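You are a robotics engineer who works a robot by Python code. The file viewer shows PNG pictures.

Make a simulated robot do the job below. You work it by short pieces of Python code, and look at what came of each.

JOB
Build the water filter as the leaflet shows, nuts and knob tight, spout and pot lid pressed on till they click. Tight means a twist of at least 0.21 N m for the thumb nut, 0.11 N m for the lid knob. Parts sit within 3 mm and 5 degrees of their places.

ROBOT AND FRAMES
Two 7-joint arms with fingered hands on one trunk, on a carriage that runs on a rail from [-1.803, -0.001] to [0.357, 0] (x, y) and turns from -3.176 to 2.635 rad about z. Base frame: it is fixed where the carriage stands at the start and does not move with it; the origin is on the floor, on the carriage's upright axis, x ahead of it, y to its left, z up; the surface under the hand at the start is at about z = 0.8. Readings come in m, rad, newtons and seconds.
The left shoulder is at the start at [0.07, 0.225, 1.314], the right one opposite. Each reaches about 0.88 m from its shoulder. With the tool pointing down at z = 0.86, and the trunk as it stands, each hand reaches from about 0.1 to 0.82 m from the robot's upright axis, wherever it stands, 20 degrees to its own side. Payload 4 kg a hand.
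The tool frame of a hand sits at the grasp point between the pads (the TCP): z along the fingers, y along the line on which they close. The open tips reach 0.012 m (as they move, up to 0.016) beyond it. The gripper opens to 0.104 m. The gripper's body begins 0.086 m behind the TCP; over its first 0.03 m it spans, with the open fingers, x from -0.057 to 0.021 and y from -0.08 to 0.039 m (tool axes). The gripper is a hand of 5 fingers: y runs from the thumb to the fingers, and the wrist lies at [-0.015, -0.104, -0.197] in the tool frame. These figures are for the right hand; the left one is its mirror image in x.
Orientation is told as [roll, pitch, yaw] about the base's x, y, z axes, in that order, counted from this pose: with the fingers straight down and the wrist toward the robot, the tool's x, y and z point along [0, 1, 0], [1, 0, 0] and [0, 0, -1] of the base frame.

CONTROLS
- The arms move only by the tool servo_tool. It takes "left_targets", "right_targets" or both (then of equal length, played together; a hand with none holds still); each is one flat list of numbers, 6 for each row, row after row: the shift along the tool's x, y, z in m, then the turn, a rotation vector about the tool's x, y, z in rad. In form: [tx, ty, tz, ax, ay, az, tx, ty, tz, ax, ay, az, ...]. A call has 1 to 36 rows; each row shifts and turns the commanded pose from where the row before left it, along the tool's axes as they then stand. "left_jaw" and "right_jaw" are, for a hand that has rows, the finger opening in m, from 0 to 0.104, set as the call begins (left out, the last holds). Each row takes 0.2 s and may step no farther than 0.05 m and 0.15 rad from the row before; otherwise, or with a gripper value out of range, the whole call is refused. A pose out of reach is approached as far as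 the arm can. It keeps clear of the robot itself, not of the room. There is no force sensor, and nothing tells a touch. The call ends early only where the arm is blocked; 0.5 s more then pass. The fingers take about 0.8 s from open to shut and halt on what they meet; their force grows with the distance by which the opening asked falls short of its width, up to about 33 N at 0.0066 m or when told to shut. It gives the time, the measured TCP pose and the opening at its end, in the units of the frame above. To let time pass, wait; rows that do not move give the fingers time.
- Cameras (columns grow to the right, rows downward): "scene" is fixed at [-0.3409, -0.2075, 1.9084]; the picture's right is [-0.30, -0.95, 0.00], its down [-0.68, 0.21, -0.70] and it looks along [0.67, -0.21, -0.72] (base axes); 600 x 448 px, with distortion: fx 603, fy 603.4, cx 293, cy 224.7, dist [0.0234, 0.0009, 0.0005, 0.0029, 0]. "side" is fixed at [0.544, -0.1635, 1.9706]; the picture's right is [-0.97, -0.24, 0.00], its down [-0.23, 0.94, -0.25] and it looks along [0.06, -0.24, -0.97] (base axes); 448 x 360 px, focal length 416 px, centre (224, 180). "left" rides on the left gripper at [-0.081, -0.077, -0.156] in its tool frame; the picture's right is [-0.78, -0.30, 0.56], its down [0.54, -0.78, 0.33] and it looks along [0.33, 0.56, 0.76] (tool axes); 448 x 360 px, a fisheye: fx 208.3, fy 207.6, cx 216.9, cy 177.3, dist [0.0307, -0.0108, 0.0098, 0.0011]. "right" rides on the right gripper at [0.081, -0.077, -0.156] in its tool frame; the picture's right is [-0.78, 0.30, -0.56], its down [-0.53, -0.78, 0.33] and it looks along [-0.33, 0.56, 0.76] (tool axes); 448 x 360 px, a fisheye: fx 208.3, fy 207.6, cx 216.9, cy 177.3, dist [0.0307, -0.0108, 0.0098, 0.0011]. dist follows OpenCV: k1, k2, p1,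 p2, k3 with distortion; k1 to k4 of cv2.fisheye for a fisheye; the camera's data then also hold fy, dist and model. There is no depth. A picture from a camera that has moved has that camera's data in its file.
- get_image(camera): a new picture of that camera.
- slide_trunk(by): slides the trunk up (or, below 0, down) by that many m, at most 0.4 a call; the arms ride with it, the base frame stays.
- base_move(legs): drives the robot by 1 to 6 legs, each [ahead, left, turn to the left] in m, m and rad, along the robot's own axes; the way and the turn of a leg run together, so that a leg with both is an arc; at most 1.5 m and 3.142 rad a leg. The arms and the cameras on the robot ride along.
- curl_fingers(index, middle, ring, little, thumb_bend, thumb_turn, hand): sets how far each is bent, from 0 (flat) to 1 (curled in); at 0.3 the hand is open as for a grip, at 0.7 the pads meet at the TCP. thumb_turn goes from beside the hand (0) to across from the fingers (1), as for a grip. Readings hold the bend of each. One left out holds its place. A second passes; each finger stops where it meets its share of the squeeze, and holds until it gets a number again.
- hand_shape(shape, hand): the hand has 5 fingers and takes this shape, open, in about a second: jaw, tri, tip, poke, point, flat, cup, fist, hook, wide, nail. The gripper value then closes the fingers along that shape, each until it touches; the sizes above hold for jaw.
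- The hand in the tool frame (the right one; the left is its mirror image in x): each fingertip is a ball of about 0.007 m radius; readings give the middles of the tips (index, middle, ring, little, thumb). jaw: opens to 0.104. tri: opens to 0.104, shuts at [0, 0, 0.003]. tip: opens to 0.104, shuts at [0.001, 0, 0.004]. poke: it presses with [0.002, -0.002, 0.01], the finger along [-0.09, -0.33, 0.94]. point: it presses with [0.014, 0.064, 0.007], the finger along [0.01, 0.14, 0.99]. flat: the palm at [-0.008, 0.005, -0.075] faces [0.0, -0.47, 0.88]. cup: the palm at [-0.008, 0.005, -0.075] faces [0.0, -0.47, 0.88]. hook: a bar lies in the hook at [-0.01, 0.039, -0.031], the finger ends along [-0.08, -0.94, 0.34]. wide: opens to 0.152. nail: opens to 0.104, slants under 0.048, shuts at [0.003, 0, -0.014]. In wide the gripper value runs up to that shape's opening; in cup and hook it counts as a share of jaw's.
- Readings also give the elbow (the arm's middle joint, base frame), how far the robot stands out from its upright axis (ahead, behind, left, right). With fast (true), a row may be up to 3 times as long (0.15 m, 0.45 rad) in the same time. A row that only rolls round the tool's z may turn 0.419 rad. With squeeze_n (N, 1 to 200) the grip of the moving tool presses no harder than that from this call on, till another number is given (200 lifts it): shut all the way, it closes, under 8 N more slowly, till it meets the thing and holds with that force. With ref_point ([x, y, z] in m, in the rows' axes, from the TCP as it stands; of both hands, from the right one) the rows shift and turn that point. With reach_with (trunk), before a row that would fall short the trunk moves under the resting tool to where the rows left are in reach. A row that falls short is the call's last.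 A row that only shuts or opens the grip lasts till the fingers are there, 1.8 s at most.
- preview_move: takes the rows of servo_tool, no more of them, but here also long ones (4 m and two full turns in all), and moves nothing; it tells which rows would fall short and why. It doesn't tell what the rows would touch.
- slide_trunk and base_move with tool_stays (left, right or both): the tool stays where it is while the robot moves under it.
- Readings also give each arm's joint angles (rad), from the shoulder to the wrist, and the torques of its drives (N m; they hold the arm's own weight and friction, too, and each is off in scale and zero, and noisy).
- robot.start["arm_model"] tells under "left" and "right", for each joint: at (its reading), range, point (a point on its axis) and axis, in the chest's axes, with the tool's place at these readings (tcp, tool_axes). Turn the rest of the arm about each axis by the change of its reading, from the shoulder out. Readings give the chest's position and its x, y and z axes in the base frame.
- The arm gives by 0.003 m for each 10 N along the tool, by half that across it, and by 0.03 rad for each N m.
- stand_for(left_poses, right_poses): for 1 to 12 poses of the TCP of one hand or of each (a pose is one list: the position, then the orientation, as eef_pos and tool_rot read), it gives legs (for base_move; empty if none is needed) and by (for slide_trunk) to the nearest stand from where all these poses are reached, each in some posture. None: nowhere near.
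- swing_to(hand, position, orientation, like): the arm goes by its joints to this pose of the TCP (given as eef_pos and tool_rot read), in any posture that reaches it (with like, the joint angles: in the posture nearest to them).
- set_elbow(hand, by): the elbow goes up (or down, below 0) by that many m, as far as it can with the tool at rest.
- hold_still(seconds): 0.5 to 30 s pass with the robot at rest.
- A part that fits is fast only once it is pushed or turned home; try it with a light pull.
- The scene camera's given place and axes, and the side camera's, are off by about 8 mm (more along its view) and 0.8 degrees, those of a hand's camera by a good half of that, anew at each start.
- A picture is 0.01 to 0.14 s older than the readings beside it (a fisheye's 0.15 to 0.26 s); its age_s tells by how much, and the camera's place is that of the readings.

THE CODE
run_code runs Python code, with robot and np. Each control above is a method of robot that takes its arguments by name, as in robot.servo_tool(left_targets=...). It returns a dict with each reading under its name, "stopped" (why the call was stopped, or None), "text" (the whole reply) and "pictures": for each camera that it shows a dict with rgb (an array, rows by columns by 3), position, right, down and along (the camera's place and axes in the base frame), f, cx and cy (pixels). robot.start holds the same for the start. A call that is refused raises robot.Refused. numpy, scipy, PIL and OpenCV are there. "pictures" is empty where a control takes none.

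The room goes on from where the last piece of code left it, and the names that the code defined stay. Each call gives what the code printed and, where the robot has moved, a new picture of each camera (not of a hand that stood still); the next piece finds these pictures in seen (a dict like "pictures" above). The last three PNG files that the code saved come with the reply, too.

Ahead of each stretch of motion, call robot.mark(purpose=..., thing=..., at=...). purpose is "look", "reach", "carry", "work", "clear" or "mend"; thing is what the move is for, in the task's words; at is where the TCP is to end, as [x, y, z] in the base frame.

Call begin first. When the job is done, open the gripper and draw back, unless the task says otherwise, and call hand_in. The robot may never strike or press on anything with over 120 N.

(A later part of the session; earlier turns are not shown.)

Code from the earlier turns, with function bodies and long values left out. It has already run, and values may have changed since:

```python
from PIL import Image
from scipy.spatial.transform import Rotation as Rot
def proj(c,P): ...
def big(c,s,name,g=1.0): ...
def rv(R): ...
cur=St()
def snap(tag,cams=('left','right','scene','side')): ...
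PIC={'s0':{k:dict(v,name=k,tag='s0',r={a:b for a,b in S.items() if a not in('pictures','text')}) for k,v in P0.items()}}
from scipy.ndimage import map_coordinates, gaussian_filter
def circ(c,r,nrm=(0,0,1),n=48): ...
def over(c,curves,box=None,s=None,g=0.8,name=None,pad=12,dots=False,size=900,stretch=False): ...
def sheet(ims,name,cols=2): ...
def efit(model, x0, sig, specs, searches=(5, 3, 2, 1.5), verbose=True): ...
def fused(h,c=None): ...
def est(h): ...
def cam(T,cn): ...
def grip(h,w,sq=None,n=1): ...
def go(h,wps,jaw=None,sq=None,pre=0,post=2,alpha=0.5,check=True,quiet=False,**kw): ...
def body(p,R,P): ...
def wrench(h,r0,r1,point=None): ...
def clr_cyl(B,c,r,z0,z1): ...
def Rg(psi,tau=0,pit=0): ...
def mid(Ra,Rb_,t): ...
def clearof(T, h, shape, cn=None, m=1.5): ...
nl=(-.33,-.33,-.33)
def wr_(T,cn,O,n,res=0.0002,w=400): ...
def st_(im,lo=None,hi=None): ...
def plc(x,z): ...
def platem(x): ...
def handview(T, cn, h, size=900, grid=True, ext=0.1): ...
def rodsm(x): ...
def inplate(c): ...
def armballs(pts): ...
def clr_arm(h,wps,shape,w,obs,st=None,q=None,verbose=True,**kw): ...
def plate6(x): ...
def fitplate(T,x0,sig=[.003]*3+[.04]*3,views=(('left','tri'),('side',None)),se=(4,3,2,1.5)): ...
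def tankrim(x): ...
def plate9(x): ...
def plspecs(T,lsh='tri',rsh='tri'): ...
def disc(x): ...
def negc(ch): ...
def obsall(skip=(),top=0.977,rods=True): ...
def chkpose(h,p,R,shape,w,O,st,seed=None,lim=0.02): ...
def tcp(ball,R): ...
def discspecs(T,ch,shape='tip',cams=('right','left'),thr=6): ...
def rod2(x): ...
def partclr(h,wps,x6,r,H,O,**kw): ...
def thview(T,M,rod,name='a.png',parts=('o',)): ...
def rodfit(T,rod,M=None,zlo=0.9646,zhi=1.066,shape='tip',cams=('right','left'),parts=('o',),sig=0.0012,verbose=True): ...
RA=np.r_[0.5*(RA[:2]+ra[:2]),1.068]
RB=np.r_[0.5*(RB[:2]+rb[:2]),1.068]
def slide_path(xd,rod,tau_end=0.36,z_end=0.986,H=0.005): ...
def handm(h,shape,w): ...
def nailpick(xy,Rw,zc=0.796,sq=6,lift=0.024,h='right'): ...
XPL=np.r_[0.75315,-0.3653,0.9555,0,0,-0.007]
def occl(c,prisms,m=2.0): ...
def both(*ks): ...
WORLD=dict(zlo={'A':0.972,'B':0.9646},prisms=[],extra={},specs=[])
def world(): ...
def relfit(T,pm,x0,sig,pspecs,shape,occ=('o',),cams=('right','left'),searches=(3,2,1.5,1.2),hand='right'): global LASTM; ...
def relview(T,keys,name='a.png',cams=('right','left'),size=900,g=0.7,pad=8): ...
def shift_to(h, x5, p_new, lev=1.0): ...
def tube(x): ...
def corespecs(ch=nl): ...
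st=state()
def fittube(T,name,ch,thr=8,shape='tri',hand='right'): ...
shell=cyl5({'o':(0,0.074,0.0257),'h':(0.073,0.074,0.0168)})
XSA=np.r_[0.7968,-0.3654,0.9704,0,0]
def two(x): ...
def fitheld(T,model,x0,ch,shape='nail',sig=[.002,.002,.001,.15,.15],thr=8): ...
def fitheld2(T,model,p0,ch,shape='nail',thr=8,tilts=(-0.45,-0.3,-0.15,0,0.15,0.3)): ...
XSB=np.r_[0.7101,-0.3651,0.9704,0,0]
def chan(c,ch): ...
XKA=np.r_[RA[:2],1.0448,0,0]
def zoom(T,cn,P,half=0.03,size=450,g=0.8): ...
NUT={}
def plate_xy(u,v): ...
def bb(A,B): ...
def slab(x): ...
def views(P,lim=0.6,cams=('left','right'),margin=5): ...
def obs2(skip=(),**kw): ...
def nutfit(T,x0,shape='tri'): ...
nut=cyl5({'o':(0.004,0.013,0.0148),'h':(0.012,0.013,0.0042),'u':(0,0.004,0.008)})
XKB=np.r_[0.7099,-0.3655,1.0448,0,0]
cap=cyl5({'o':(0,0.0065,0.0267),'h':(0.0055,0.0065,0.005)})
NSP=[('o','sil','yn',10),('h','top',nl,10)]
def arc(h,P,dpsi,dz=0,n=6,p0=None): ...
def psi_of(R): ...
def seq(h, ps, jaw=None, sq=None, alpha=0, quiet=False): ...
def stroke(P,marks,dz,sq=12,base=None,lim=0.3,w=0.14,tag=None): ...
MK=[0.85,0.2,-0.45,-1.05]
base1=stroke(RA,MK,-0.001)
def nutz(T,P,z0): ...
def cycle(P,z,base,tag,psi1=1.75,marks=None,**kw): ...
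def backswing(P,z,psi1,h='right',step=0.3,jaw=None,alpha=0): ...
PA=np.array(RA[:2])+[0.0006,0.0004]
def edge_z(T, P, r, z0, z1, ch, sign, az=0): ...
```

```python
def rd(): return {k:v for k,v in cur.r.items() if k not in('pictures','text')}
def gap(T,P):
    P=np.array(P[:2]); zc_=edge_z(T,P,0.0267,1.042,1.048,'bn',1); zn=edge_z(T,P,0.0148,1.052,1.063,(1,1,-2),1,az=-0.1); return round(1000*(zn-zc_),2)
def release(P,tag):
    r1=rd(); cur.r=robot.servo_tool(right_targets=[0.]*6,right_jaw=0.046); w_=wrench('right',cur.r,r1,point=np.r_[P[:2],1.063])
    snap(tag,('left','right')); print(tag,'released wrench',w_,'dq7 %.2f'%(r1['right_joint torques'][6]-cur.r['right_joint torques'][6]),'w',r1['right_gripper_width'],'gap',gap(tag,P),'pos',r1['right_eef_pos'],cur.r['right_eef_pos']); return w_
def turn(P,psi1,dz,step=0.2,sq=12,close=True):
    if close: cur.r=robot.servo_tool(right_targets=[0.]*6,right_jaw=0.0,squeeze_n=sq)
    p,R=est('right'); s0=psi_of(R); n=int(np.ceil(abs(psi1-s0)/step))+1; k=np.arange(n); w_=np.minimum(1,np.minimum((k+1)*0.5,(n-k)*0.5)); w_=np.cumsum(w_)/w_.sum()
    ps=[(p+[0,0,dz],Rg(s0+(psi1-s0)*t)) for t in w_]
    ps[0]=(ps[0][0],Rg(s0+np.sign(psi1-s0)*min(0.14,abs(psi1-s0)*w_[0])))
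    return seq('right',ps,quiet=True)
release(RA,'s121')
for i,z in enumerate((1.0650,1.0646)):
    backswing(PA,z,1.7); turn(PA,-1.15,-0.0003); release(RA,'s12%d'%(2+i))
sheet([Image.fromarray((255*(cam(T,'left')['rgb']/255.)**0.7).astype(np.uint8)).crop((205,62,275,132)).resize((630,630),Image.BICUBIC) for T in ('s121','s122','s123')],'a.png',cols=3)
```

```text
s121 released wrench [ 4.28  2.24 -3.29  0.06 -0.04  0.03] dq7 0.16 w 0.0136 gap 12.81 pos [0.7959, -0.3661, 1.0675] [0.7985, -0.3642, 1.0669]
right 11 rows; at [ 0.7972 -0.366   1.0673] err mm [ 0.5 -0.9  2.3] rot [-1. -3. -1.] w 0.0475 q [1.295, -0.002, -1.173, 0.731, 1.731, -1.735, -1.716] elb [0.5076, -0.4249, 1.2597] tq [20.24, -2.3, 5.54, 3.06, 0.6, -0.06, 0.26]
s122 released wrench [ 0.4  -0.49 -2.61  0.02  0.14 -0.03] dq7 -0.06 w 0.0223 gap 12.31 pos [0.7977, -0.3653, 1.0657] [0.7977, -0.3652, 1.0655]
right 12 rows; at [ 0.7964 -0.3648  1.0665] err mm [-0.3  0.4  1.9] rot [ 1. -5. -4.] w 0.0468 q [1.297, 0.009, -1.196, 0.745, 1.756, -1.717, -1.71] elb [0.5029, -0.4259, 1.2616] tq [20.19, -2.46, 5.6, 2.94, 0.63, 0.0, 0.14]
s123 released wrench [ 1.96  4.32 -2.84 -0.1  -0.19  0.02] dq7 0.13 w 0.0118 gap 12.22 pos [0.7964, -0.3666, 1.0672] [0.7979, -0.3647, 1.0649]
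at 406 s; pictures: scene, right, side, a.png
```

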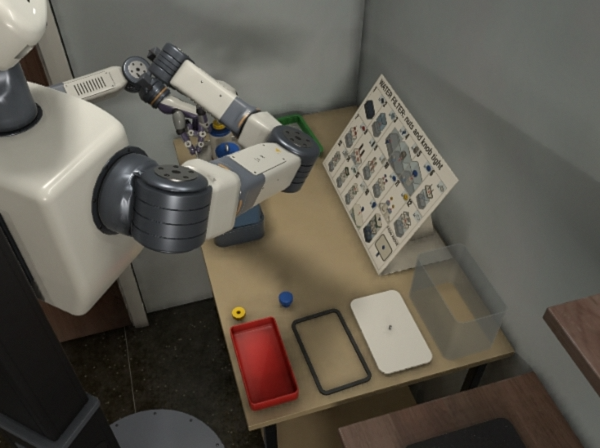

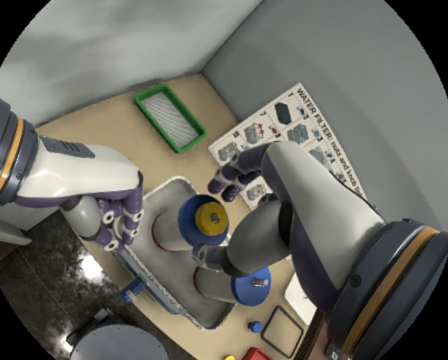

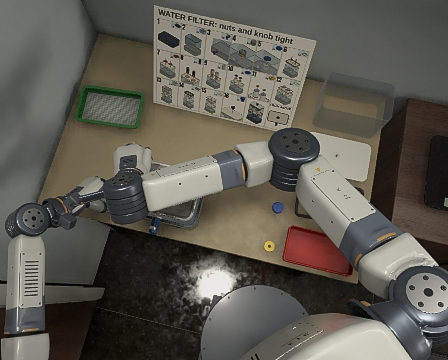

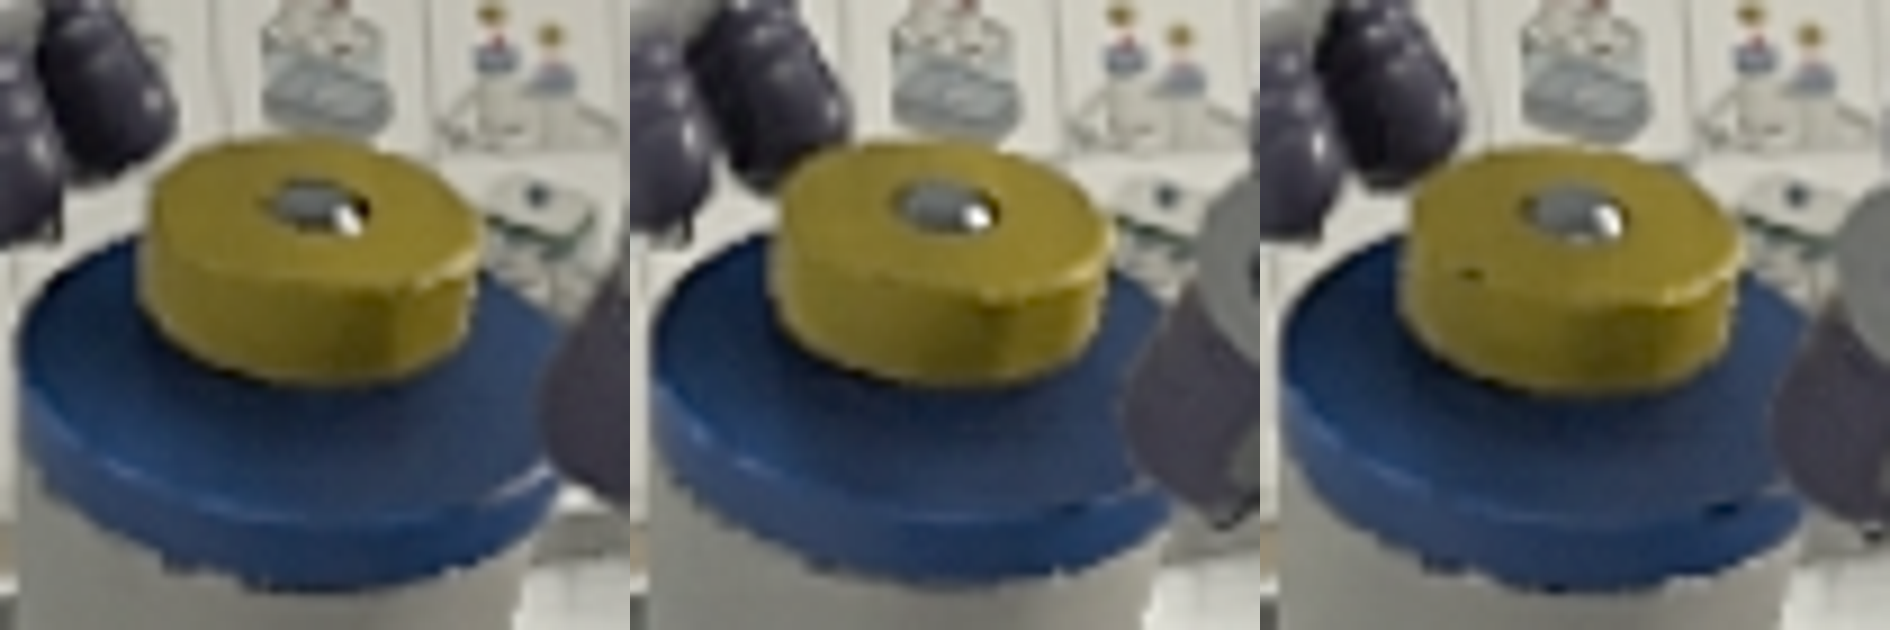

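```python
def gap(T,P):
    P=np.array(P[:2]); zc_=edge_z(T,P,0.0267,1.042,1.048,'bn',1); zn=edge_z(T,P,0.0148,1.052,1.063,(1,1,-2),1,az=-0.1); zt=edge_z(T,P,-0.0148,1.062,1.073,(1,1,-2),-1)
    return 'cap %.2f head bottom %.2f top %.2f'%(1000*(zc_-1),1000*(zn-1),1000*(zt-1))
for T in ('s115','s121','s122','s123'): print(T,gap(T,RA))
for i,z in enumerate((1.0640,1.0636)):
    backswing(PA,z,1.7); turn(PA,-1.15,-0.0003); w_=release(RA,'s12%d'%(4+i))
    if w_[5]<-0.15: break
sheet([Image.fromarray((255*(cam(T,'left')['rgb']/255.)**0.7).astype(np.uint8)).crop((205,62,275,132)).resize((630,630),Image.BICUBIC) for T in ('s123','s124','s125') if T in PIC],'a.png',cols=3)
```

```text
s115 cap 45.40 head bottom 59.45 top 71.03
s121 cap 44.55 head bottom 57.36 top 67.40
s122 cap 46.20 head bottom 58.51 top 69.21
s123 cap 45.35 head bottom 57.57 top 68.16
right 12 rows; at [ 0.7968 -0.3652  1.065 ] err mm [ 0.1 -0.   1. ] rot [-0. -0. -1.] w 0.047 q [1.316, 0.007, -1.244, 0.731, 1.799, -1.705, -1.719] elb [0.5056, -0.4273, 1.2638] tq [20.37, -2.58, 5.57, 3.22, 0.68, -0.04, 0.23]
s124 released wrench [-3.86  1.64 -0.17 -0.1  -0.13 -0.05] dq7 -0.05 w 0.0127 gap cap 45.37 head bottom 57.46 top 67.98 pos [0.7985, -0.3646, 1.0654] [0.7967, -0.3642, 1.067]
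right 12 rows; at [ 0.7966 -0.3635  1.0659] err mm [-0.1  1.6  2.3] rot [ 3.  2. -2.] w 0.0461 q [1.318, 0.007, -1.253, 0.731, 1.81, -1.7, -1.721] elb [0.5076, -0.4266, 1.2663] tq [20.53, -2.37, 5.37, 2.7, 0.64, 0.06, 0.25]
s125 released wrench [ 4.75  4.59 -3.28  0.01 -0.22  0.01] dq7 0.29 w 0.0 gap cap 43.99 head bottom 56.39 top 66.70 pos [0.7955, -0.368, 1.0682] [0.7976, -0.364, 1.0647]
at 426 s; pictures: scene, side, a.png
```

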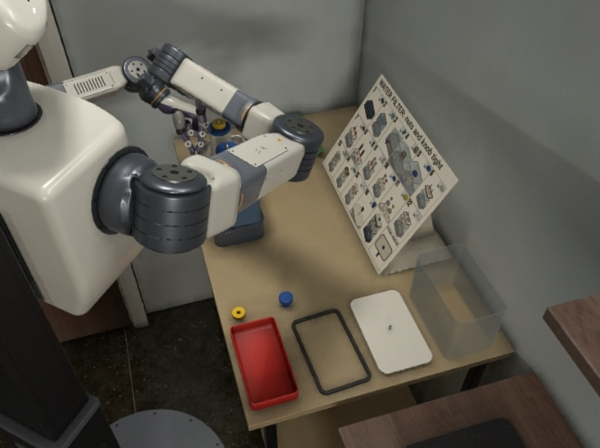

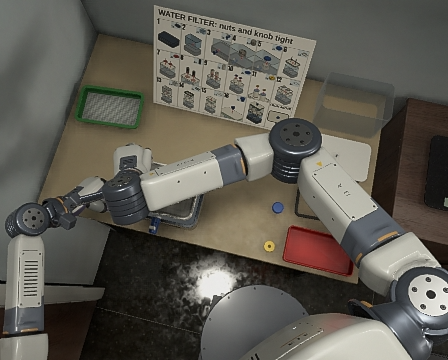

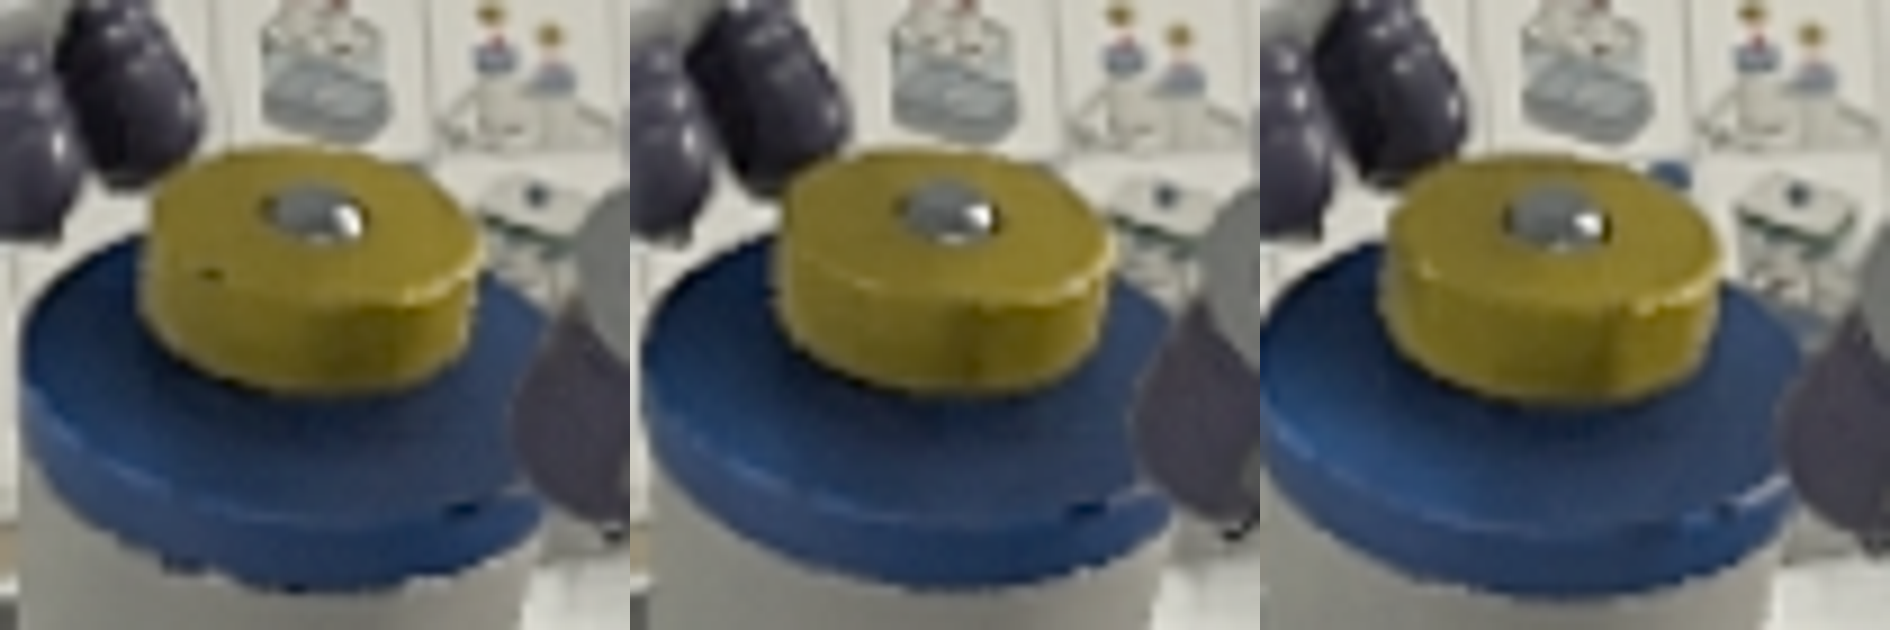

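```python
def tipcircles(T,h,cn):
    c=cam(T,cn); r=PIC[T][cn]['r']; p,R=fused(h,PIC[T][h]); out=[]
    for i in (0,1,4):
        b=p+R@np.array(r[h+'_fingertips'][i]); d=b-c['position']; d/=np.linalg.norm(d); e1=np.cross(d,[0,0,1]); e1/=np.linalg.norm(e1); e2=np.cross(d,e1); a=np.linspace(0,2*np.pi,30)[:,None]
        out.append(b+0.007*(np.cos(a)*e1+np.sin(a)*e2)); print(T,i,np.round(b,4),round(float(np.hypot(*(b[:2]-RA[:2]))),4))
    return out
sheet([over(cam(T,'left'),tipcircles(T,'right','left'),box=(190,40,290,130),size=660,g=0.6) for T in ('s108','s112','s115','s117','s119','s120')],'a.png',cols=3)
print(cur.r['text'])
```

```text
s108 0 [ 0.8075 -0.3512  1.0837] 0.0183
s108 1 [ 0.8122 -0.3686  1.0845] 0.0164
s108 4 [ 0.7754 -0.3626  1.0837] 0.021
s112 0 [ 0.8062 -0.3522  1.0692] 0.0167
s112 1 [ 0.8111 -0.3673  1.0691] 0.0151
s112 4 [ 0.7795 -0.3626  1.0685] 0.0169
s115 0 [ 0.8247 -0.3858  1.0621] 0.0351
s115 1 [ 0.8089 -0.3945  1.0632] 0.0317
s115 4 [ 0.7862 -0.3371  1.0615] 0.0301
s117 0 [ 0.8082 -0.3756  1.0645] 0.0157
s117 1 [ 0.7926 -0.3813  1.0648] 0.0161
s117 4 [ 0.7851 -0.3549  1.0652] 0.0153
s119 0 [ 0.8112 -0.3692  1.0637] 0.0155
s119 1 [ 0.7972 -0.3826  1.0634] 0.0171
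s119 4 [ 0.7895 -0.3511  1.0629] 0.016
s120 0 [ 0.8099 -0.3735  1.0641] 0.0159
s120 1 [ 0.793  -0.3815  1.0649] 0.0162
s120 4 [ 0.7864 -0.3532  1.0648] 0.0157
time_s: 425.6
left_eef_pos: [0.8294, -0.3037, 0.9767]
left_tool_rot: [-0.658, 0.002, -1.581]
left_gripper_width: 0.0002
left_shape: tip
left_bend: [0.7, 1.0, 1.0, 1.0, 0.7, 1.0]
left_fingertips: [[-0.0021, 0.005, 0.004], [0.0086, -0.0016, -0.0588], [0.0253, -0.0042, -0.0662], [0.0368, -0.0062, -0.0703], [0.0016, -0.0071, 0.0034]]
left_joint angles: [0.806, 0.578, -0.913, 1.253, 1.758, -1.134, -0.337]
left_joint torques: [16.99, 3.28, 5.47, 3.43, 0.92, 0.56, 0.14]
left_elbow: [0.8386, 0.0946, 1.1505]
right_eef_pos: [0.7976, -0.364, 1.0647]
right_tool_rot: [0.004, -0.005, -1.154]
right_gripper_width: 0.048
right_shape: tri
right_bend: [0.52, 0.52, 0.95, 0.96, 0.5, 1.0]
right_fingertips: [[0.009, 0.0302, 0.0039], [-0.0082, 0.0308, 0.0043], [-0.0258, -0.0071, -0.0563], [-0.0372, -0.0079, -0.0621], [-0.0005, -0.0316, 0.0031]]
right_joint angles: [1.196, 0.12, -1.365, 1.56, 0.538, -1.806, 1.651]
right_joint torques: [17.08, -3.03, 7.34, 2.39, -0.66, -0.08, 0.19]
right_elbow: [0.4682, -0.4437, 1.2249]
right joints allow a turn about the tool's z of: [1.571, -3.316]
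trunk travel left (down, up): [-0.839, 0.101]
robot x, y, heading: [0.3533, 0.0007, -0.75]
stands out: [0.644, 1.826, 0.478, 1.715]
chest position: [0.3567, -0.0005, 1.3449]
chest axes: [[0.7316, -0.6818, 0.0], [0.6818, 0.7316, -0.0002], [0.0002, 0.0001, 1.0]]
at 426 s; pictures: a.png
```

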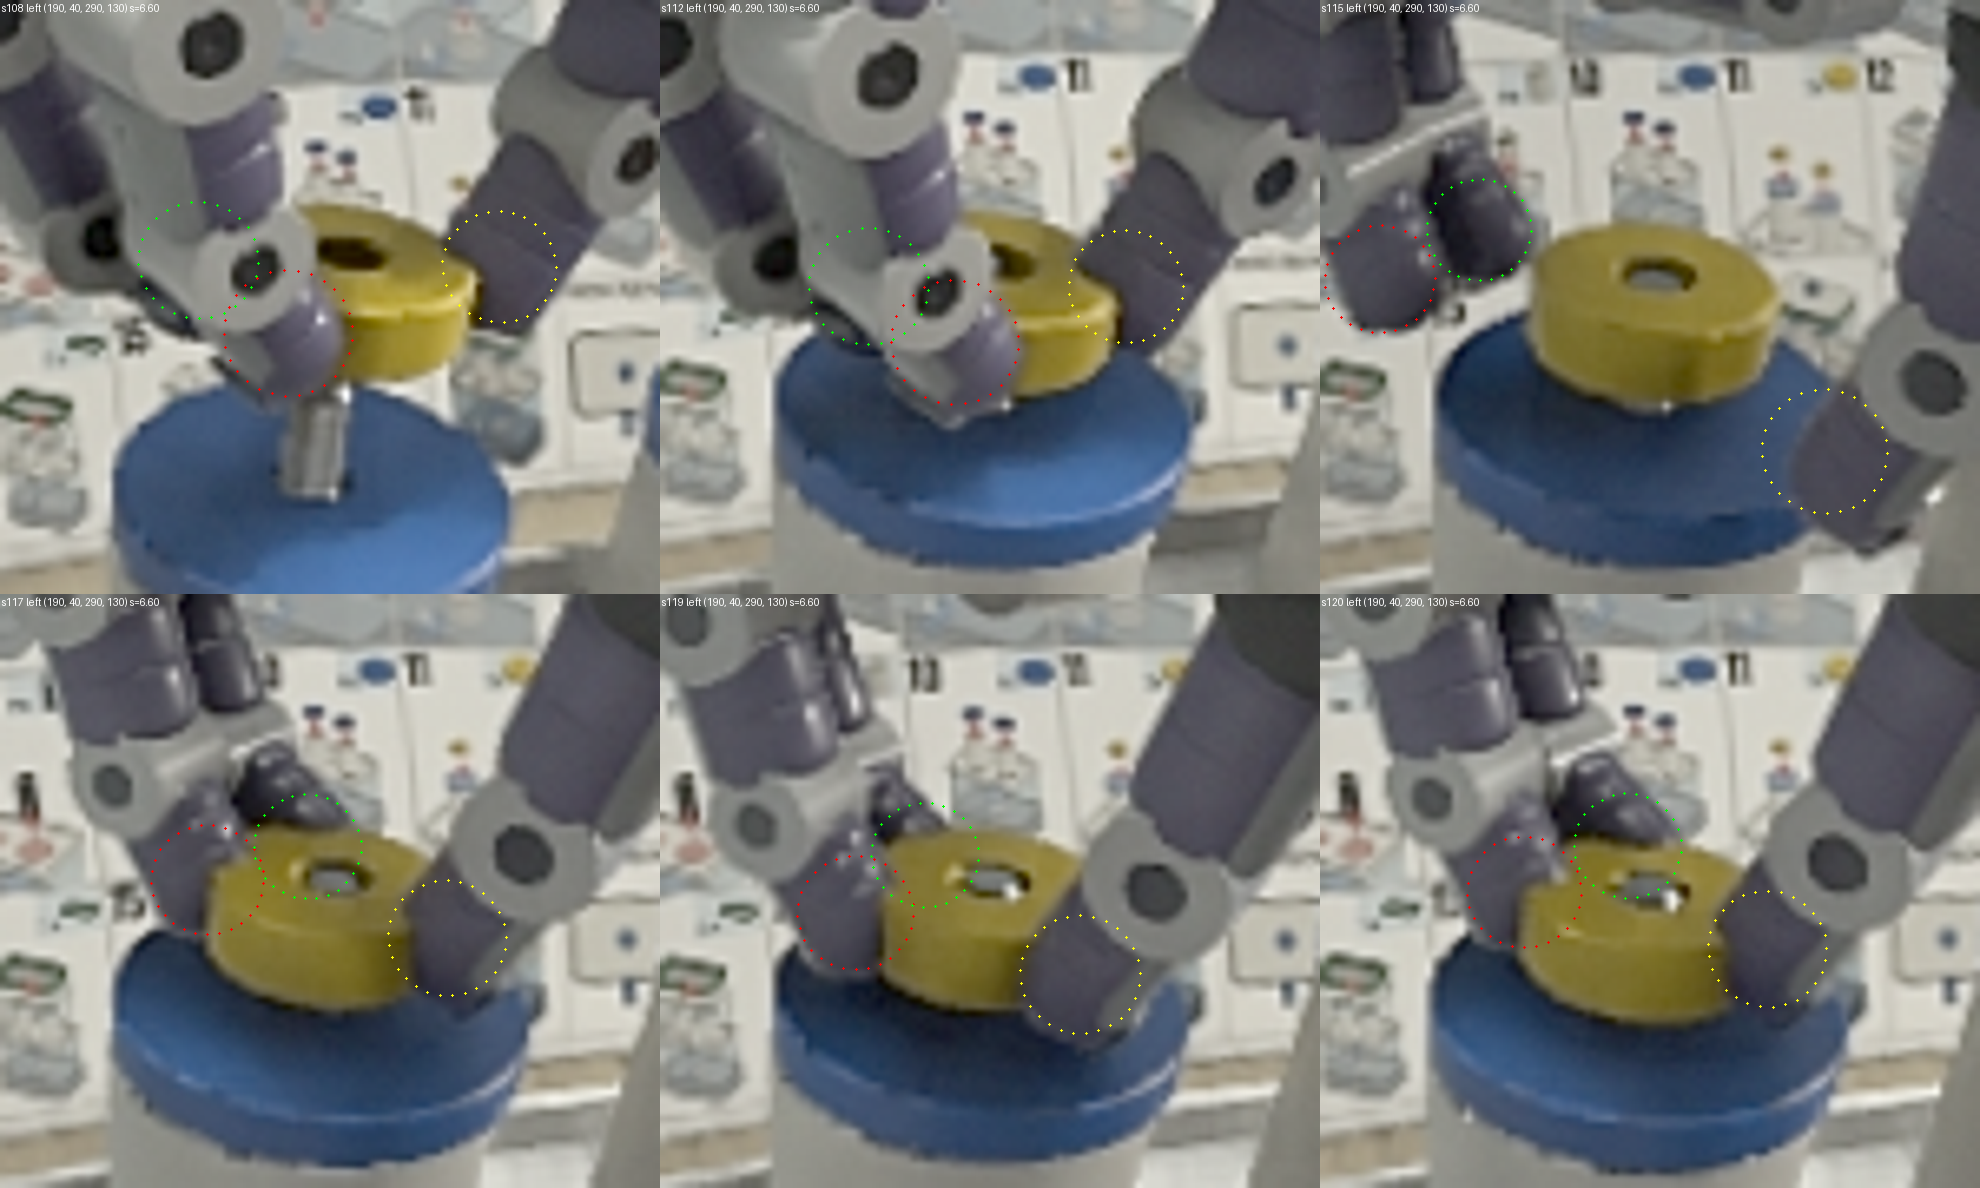

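```python
backswing(PA,1.0628,0.4)
ro=rd(); print('open',ro['right_joint torques'],ro['right_eef_pos'])
grip('right',0.0,sq=40,n=1); rg=rd(); print(wrench('right',ro,rg,point=np.r_[RA[:2],1.062]),rg['right_joint torques'])
snap('s126',('left',))
seqs=[rg]
for i in range(3):
    p,R=est('right'); s0=psi_of(R)
    seq('right',[(p,Rg(s0-0.07)),(p,Rg(s0-0.14))],quiet=True); r=rd(); seqs.append(r)
    w_=wrench('right',rg,r,point=np.r_[RA[:2],1.062]); print('psi %.2f'%(s0-0.14),r['right_tool_rot'][2],r['right_joint torques'],w_,r['right_gripper_width'],r['right_eef_pos'],[r['right_fingertips'][k] for k in(0,1,4)])
    if w_[5]<-0.4: break
snap('s127',('left','right'))
sheet([over(cam(T,'left'),[np.r_[RA[:2],1.068]],box=(190,40,290,130),size=660,g=0.6) for T in ('s126','s127')]+[over(cam('s127','right'),[np.r_[RA[:2],1.068]],box=(160,170,260,260),size=660,g=0.6)],'a.png',cols=3)
```

```text
right 7 rows; at [ 0.7985 -0.3646  1.0649] err mm [1.7 0.5 2.1] rot [-2. -2. -2.] w 0.0464 q [1.267, 0.405, -1.382, 1.525, 1.332, -0.977, -0.073] elb [0.3988, -0.5039, 1.2505] tq [17.91, -1.27, 8.9, 2.24, 0.01, 0.74, 0.27]
open [17.91, -1.27, 8.9, 2.24, 0.01, 0.74, 0.27] [0.799, -0.3648, 1.0643]
right grip w 0.0156 tips [[0.0082, 0.014, 0.0028], [-0.0088, 0.0139, 0.0035], [-0.0237, -0.0074, -0.0597], [-0.0346, -0.0077, -0.0655], [-0.0018, -0.016, 0.0018]] bend [0.66, 0.66, 0.98, 0.99, 0.62, 1.0] pos [0.7976, -0.364, 1.0637] None
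[ 2.3   0.18 -1.37  0.05 -0.09  0.  ] [17.88, -1.39, 8.73, 2.08, -0.12, 1.17, 0.26]
psi 0.26 0.267 [17.92, 0.45, 9.31, 1.28, -0.67, 0.98, 0.3] [-0.52 -2.5   0.55 -0.02 -0.08 -0.19] 0.0146 [0.7972, -0.3627, 1.065] [[0.0079, 0.0123, 0.0028], [-0.0118, 0.0146, 0.0032], [-0.0051, -0.0149, 0.0017]]
psi 0.12 0.13 [17.78, 0.7, 9.11, 0.68, -0.97, 0.53, 0.37] [-0.6  -3.37  0.08 -0.17  0.   -0.41] 0.0136 [0.7975, -0.3623, 1.0649] [[0.0079, 0.0123, 0.0028], [-0.01, 0.0154, 0.0034], [-0.0071, -0.0157, 0.002]]
at 431 s; pictures: scene, right, side, a.png
```

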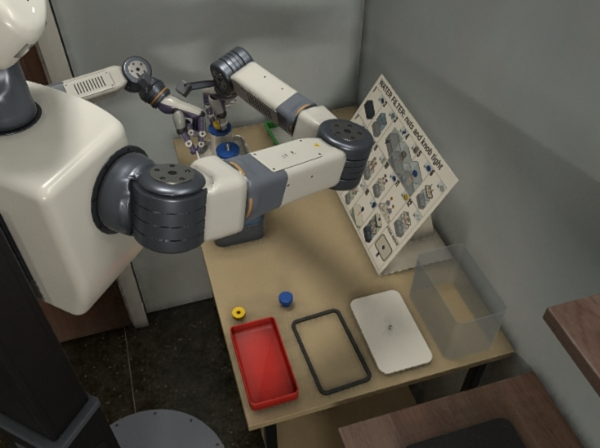

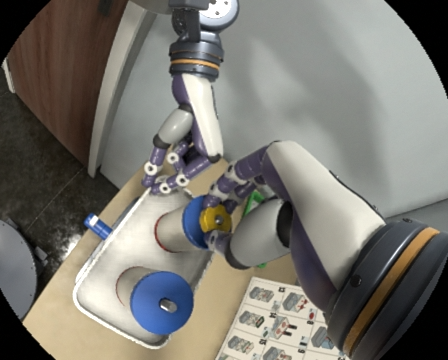

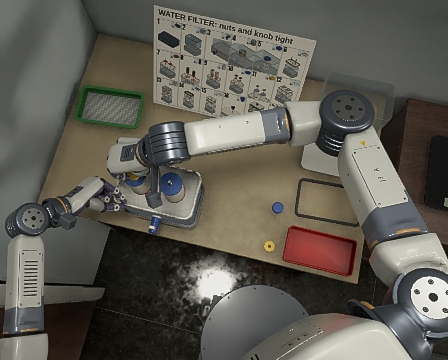

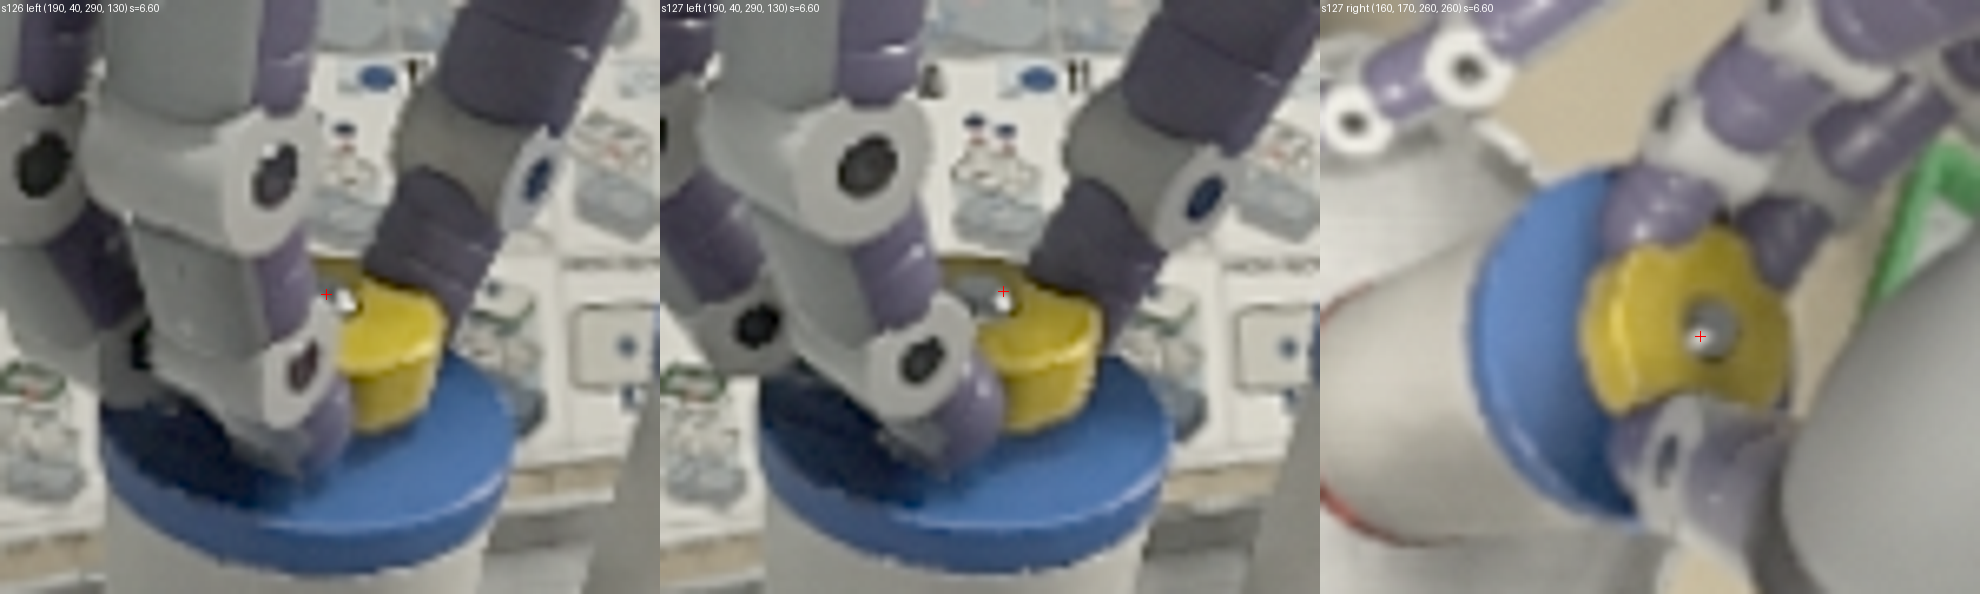

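```python
p,R=est('right'); s0=psi_of(R)
seq('right',[(p,Rg(s0-0.08))],quiet=True); r=rd()
print(r['right_tool_rot'][2],r['right_joint torques'],wrench('right',rg,r,point=np.r_[RA[:2],1.062]),r['right_gripper_width'],r['right_eef_pos'],[r['right_fingertips'][k] for k in(0,1,4)])
robot.mark(purpose='clear',thing='first thumb nut',at=[0.797,-0.365,1.10])
w_=release(RA,'s128'); print(cur.r['right_joint torques'],cur.r['right_tool_rot'])
sheet([over(cam(T,'left'),[np.r_[RA[:2],1.068]],box=(190,40,290,130),size=660,g=0.6) for T in ('s128',)]+[over(cam('s128','right'),[np.r_[RA[:2],1.068]],box=(160,170,260,260),size=660,g=0.6)],'a.png',cols=3)
big(cam('s128','left'),3,'b.png')
```

```text
0.049 [17.91, 0.79, 8.97, 0.42, -0.99, 0.49, 0.41] [-0.14 -3.63 -0.34 -0.13  0.   -0.44] 0.0135 [0.7975, -0.362, 1.0641] [[0.0077, 0.011, 0.0036], [-0.01, 0.0154, 0.0034], [-0.0084, -0.0155, 0.002]]
s128 released wrench [ 1.97 -2.94  0.   -0.06  0.11 -0.46] dq7 0.26 w 0.0135 gap cap 45.39 head bottom 56.47 top 67.65 pos [0.7975, -0.362, 1.0641] [0.7983, -0.365, 1.065]
[16.91, -0.39, 8.42, 2.16, -0.19, 0.78, 0.15] [0.0, -0.007, 0.036]
at 433 s; pictures: scene, right, side, a.png, b.png
```

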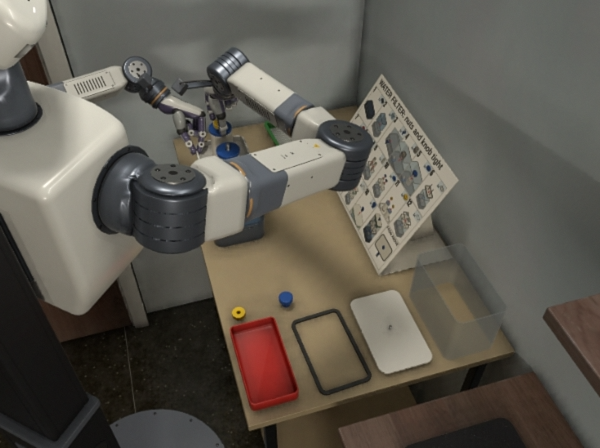

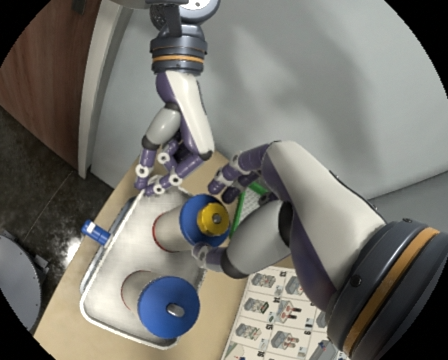

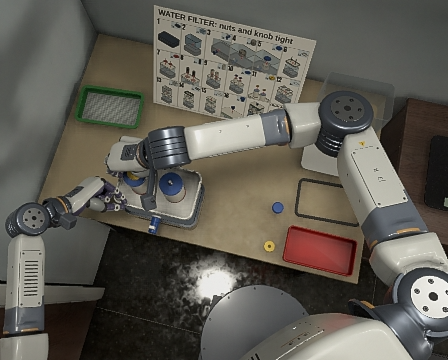

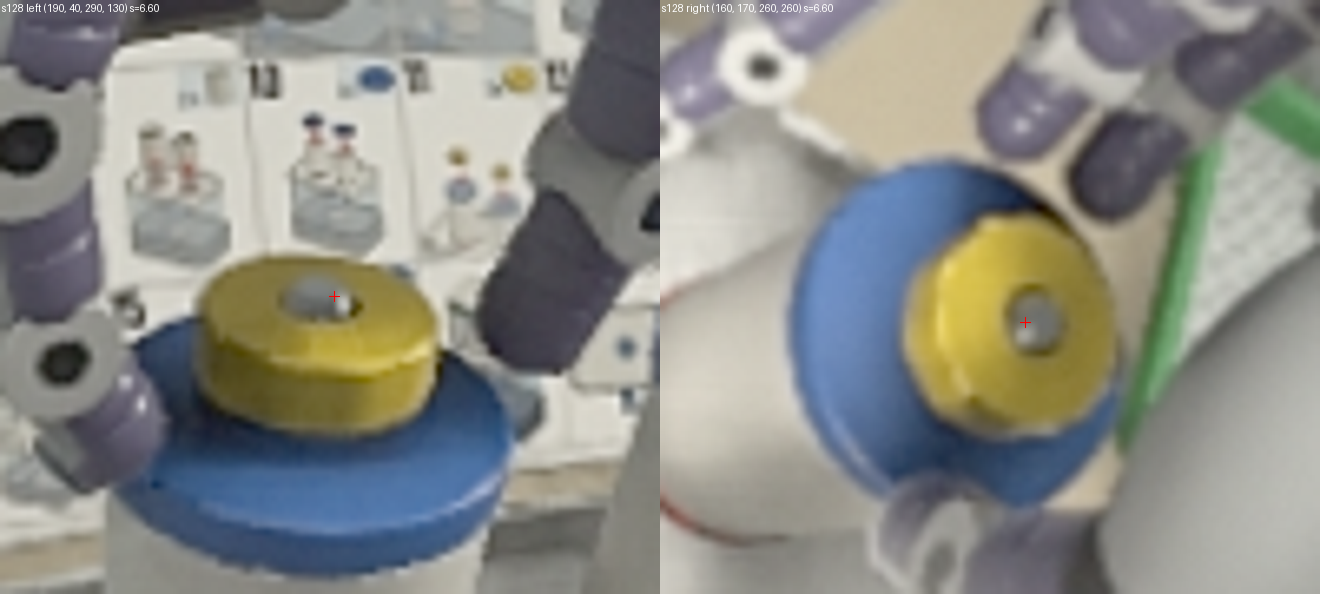

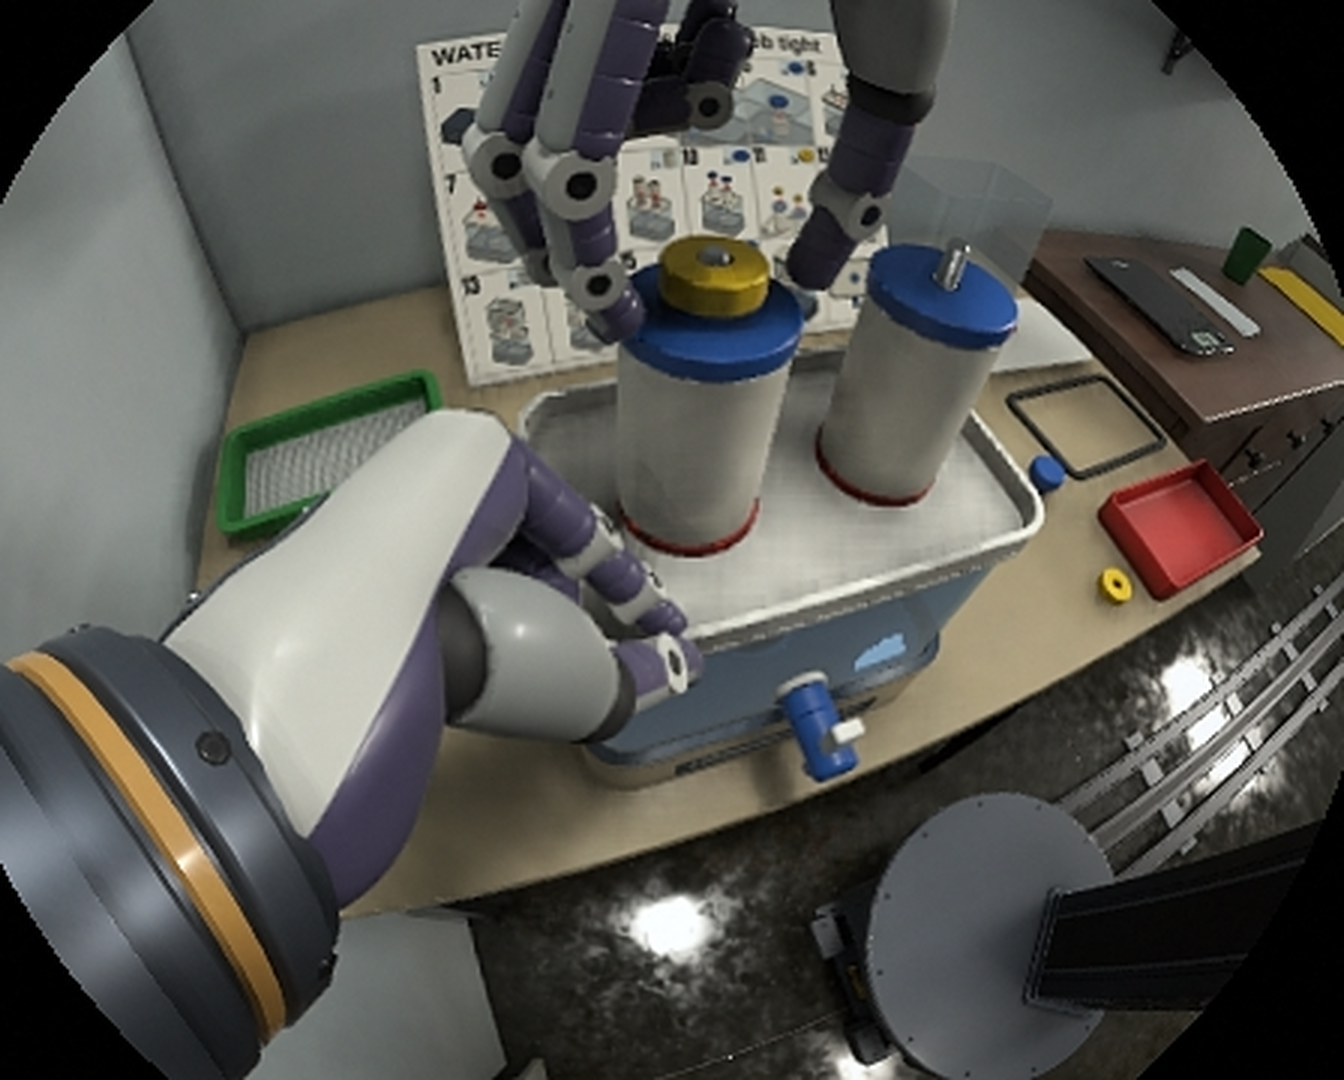

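```python
def asm(x):
    # plate pose (x,y,z,rx,ry,yaw) with candles
    W=plate6(x); R=Rot.from_rotvec(x[3:6]).as_matrix(); b=lambda P:body(x[:3],R,P); d={'wo':W['o'],'wi':W['i'],'wf':W['f']}
    for n,s in (('A',1),('B',-1)):
        d['k'+n]=(b(circ((s*0.043,0,0.096),0.0267)),b(circ((s*0.043,0,0.0893),0.0267))); d['s'+n]=(b(circ((s*0.043,0,0.0893),0.0257)),b(circ((s*0.043,0,0.015),0.0257)))
        d['w'+n]=(b(circ((s*0.043,0,0.0145),0.0268)),b(circ((s*0.043,0,0.0095),0.0268)))
        d['r'+n]=(b(circ((s*0.043,0,0.112),0.004)),b(circ((s*0.043,0,0.097),0.004)))
    return d
def asmfit(Ts,x0,sig=[.002,.002,.0005,.004,.004,.02],rods='B',cams=('left','right')):
    sp=[]; M=asm(x0)
    for T in Ts:
        for cn in cams:
            c=cam(T,cn); r=c['r']; kh=both(clearof(T,'right',r['right_shape'],cn=cn,m=3),clearof(T,'left',r['left_shape'],cn=cn,m=3)); ks=occl(c,[M[k] for k in('sA','sB','kA','kB')],2)
            kw=both(kh,ks); sp+=[(c,'wo','top','lum',8,kw),(c,'wi','topfar',nl,6,kw),(c,'wf','topfar','lum',6,kw),(c,'kA','sil','bn',10,kh),(c,'kB','sil','bn',10,kh)]
            for r_ in rods: sp.append((c,'r'+r_,'sil','-bn',10,kh))
    return efit(asm,x0,sig,sp,searches=(4,3,2,1.5),verbose=False)
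for T in ('s108','s109','s121','s125','s128'): print(T,asmfit([T],XPL))
XN=asmfit(['s128'],XPL); M=asm(XN)
sheet([over(cam('s128',cn),[M['wo'][0],M['kA'][0],M['kB'][0],M['rB'][0],M['wA'][0],M['wB'][0]],pad=5) for cn in ('left','right')],'a.png')
O=obs2(('table',))
for psi in (-1.3,-1.0,-0.7,0.3,0.6):
    print(psi,chkpose('right',np.r_[NUT['N1'][:2],0.8135],Rg(psi),'tri',0.046,O,st,lim=0.03))
```

```text
s108 [ 0.7532 -0.3643  0.9554  0.0036 -0.0043  0.0027]
s109 [ 0.7527 -0.3652  0.9561  0.0022 -0.0027 -0.0047]
s121 [ 0.7541 -0.3645  0.9557  0.0029 -0.0046 -0.003 ]
s125 [ 0.7556 -0.3645  0.9565  0.0003  0.0018  0.005 ]
s128 [ 0.7538 -0.3664  0.9553  0.0053  0.0004 -0.0028]
-1.3 ('ik 0.000', array([ 0.25,  0.72, -1.49,  2.09, -0.28, -1.68,  2.02]), array([ 0.16, -0.41,  1.08]), {'tray': (0.014, 21), 'N1': (0.009, 8)})
-1.0 ('ik 0.000', array([ 0.27,  0.81, -1.54,  2.12, -0.34, -1.47,  1.84]), array([ 0.14, -0.43,  1.11]), {'tray': (0.011, 62), 'N1': (0.009, 17)})
-0.7 ('ik 0.000', array([ 0.28,  0.91, -1.56,  2.14, -0.37, -1.22,  1.64]), array([ 0.12, -0.44,  1.13]), {'tray': (0.003, 62), 'N1': (0.009, 17)})
0.3 ('ik 0.000', array([ 0.48,  1.08, -1.59,  2.05,  0.2 , -0.42,  0.5 ]), array([ 0.11, -0.48,  1.19]), {'tray': (-0.005, 62), 'N1': (0.009, 17)})
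0.6 ('ik 0.000', array([ 0.7 ,  1.06, -1.77,  1.99,  0.77, -0.33, -0.17]), array([ 0.14, -0.5 ,  1.2 ]), {'tray': (-0.0, 62), 'N1': (0.009, 60)})
at 433 s; pictures: a.png
```

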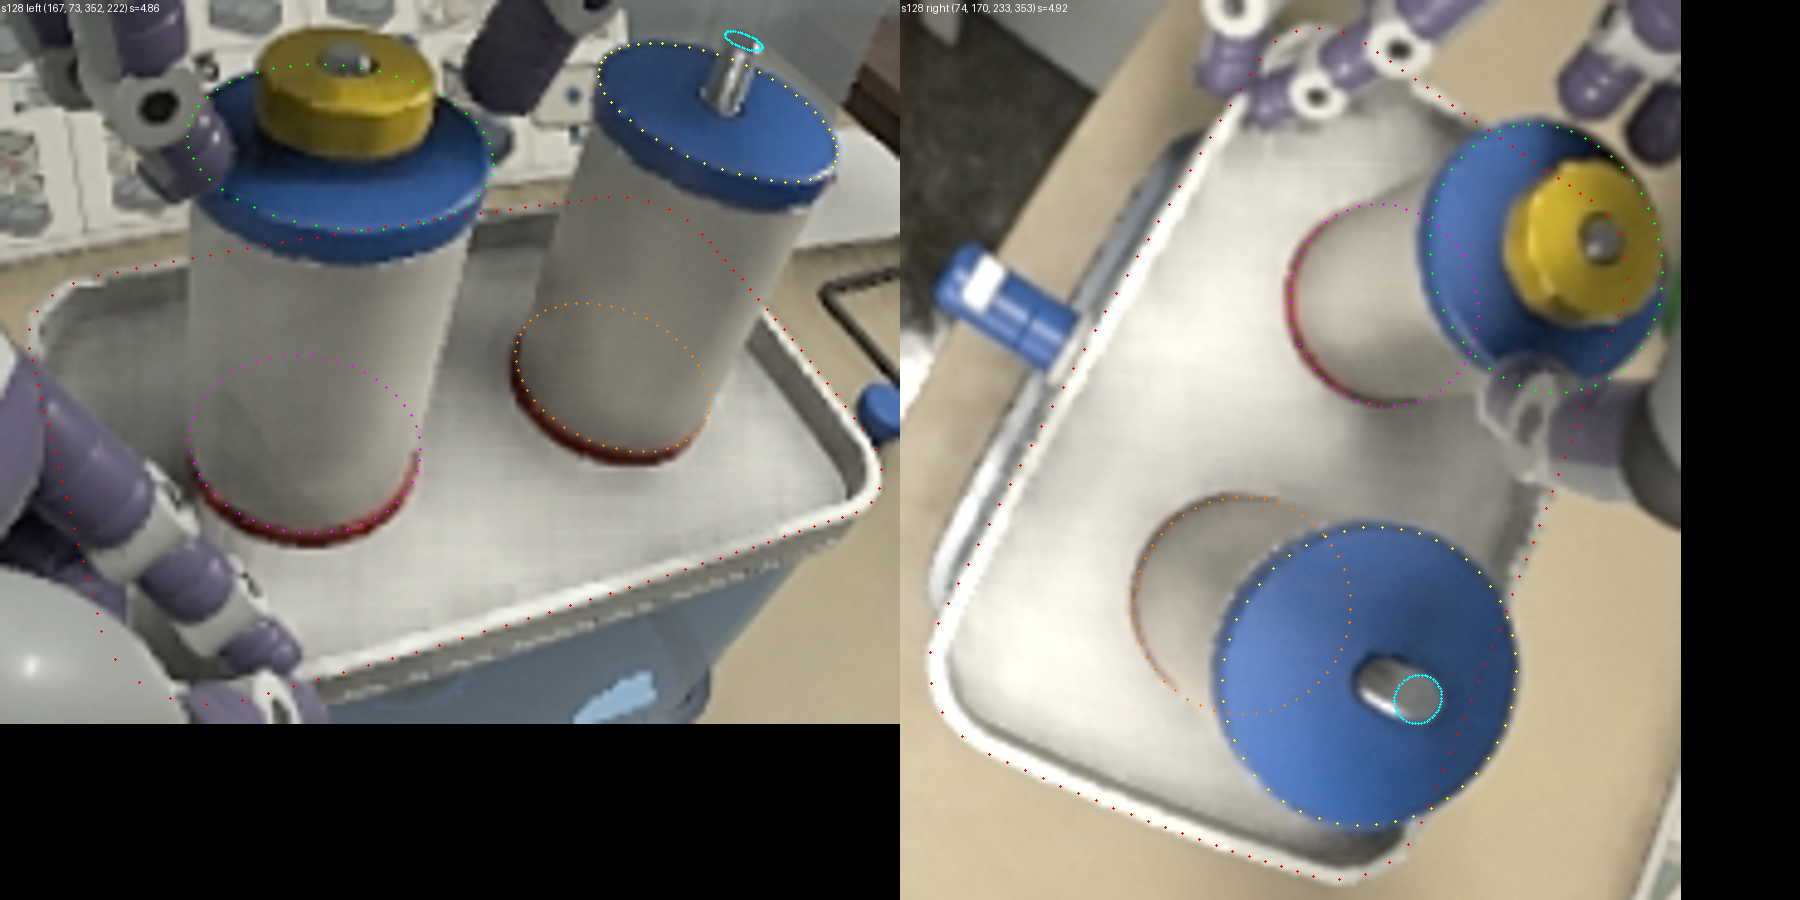

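```python
def setasm(x):
    global XPL,RA,RB,XKA,XKB,XSA,XSB
    M=asm(x); RA=M['rA'][0].mean(0)[:2]; RB=M['rB'][0].mean(0)[:2]; XPL=np.array(x)
    RA=0.5*(M['rA'][0].min(0)+M['rA'][0].max(0))[:2]; RB=0.5*(M['rB'][0].min(0)+M['rB'][0].max(0))[:2]
    XKA=np.r_[RA,1.0448,0,0]; XKB=np.r_[RB,1.0448,0,0]; XSA=np.r_[RA,0.9704,0,0]; XSB=np.r_[RB,0.9704,0,0]
    WORLD['prisms']=[shell(XSA)['o'],shell(XSB)['o'],cap(XKA)['o'],cap(XKB)['o']]
    WORLD['extra']={'kA':cap(XKA)['o'],'kB':cap(XKB)['o']}; print('RA',RA,'RB',RB)
setasm(np.r_[XN[:2],0.9555,XN[3:]*[0.5,0.5,1]]); WORLD['zlo']={'A':1.07,'B':1.052}
p,R=est('right'); O=obs2(('table',)); O['nutA']=lambda B:clr_cyl(B,RA,0.015,1.05,1.068)
Rn=Rg(-1.15); n1=NUT['N1'][:2].copy()
wps=[(np.r_[p[:2],1.115],R),(np.r_[0.66,-0.37,1.115],mid(R,Rn,0.4)),(np.r_[0.52,-0.33,1.02],mid(R,Rn,0.9)),(np.r_[n1+[0.004,0],0.89],Rn),(np.r_[n1,0.832],Rn)]
q=clr_arm('right',wps,'tri',0.046,O,blend=0.035)
robot.mark(purpose='reach',thing='second thumb nut',at=[float(n1[0]),float(n1[1]),0.813])
go('right',wps,blend=0.035,post=2,alpha=0.5,v=0.048,slow_end=0.3)
snap('s129')
c=cam('s129','right'); kh=clearof('s129','right','tri',m=2)
x=efit(disc,[*n1,0.8145,0.0148,0.0042,0.805],[.002,.002,.0002,.0005,.0005,.0002],[(c,'o','top','lum',10,kh),(c,'h','top',nl,10,kh)]); n1=x[:2]
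M=disc(x); over(c,list(M['o'])+[M['h'][0]],pad=50,name='a.png')
```

```text
RA [ 0.7968 -0.3668] RB [ 0.7108 -0.3666]
right ikerr 0.015 qend [-0.24  0.64 -0.94  2.17 -0.49 -1.45  1.52] q6 max 1.96 q4 max 2.46 elb [ 0.08 -0.31  1.07] {'rodA': (0.02, 17, array([ 0.797, -0.365,  1.073])), 'rodB': (0.035, 8, array([ 0.663, -0.368,  1.111])), 'tray': (0.018, 60, array([ 0.443, -0.31 ,  0.832])), 'N1': (0.015, 17, array([ 0.443, -0.31 ,  0.832])), 'stA': (0.011, 17, array([ 0.797, -0.365,  1.073])), 'stB': (0.026, 60, array([ 0.797, -0.365,  1.073])), 'nutA': (0.009, 17, array([ 0.797, -0.365,  1.073]))}
right 18 rows; at [ 0.4439 -0.31    0.8316] err mm [ 1.1 -0.4 -0.4] rot [-4. -2. -5.] w 0.0466 q [0.62, 0.744, -1.913, 2.171, -0.157, -1.689, 2.18] elb [0.2137, -0.4707, 1.1269] tq [6.62, 3.13, 4.03, 6.08, -0.54, -0.41, 0.15]
x [ 0.443  -0.3093  0.8145  0.0148  0.0046  0.805 ] 
sd [0.0001 0.0002 0.0002 0.0002 0.0001 0.0002] 
 [('s129', 'right', 'o', 30, 0.21), ('s129', 'right', 'h', 48, 0.1)]
at 436 s; pictures: scene, right, side, a.png
```

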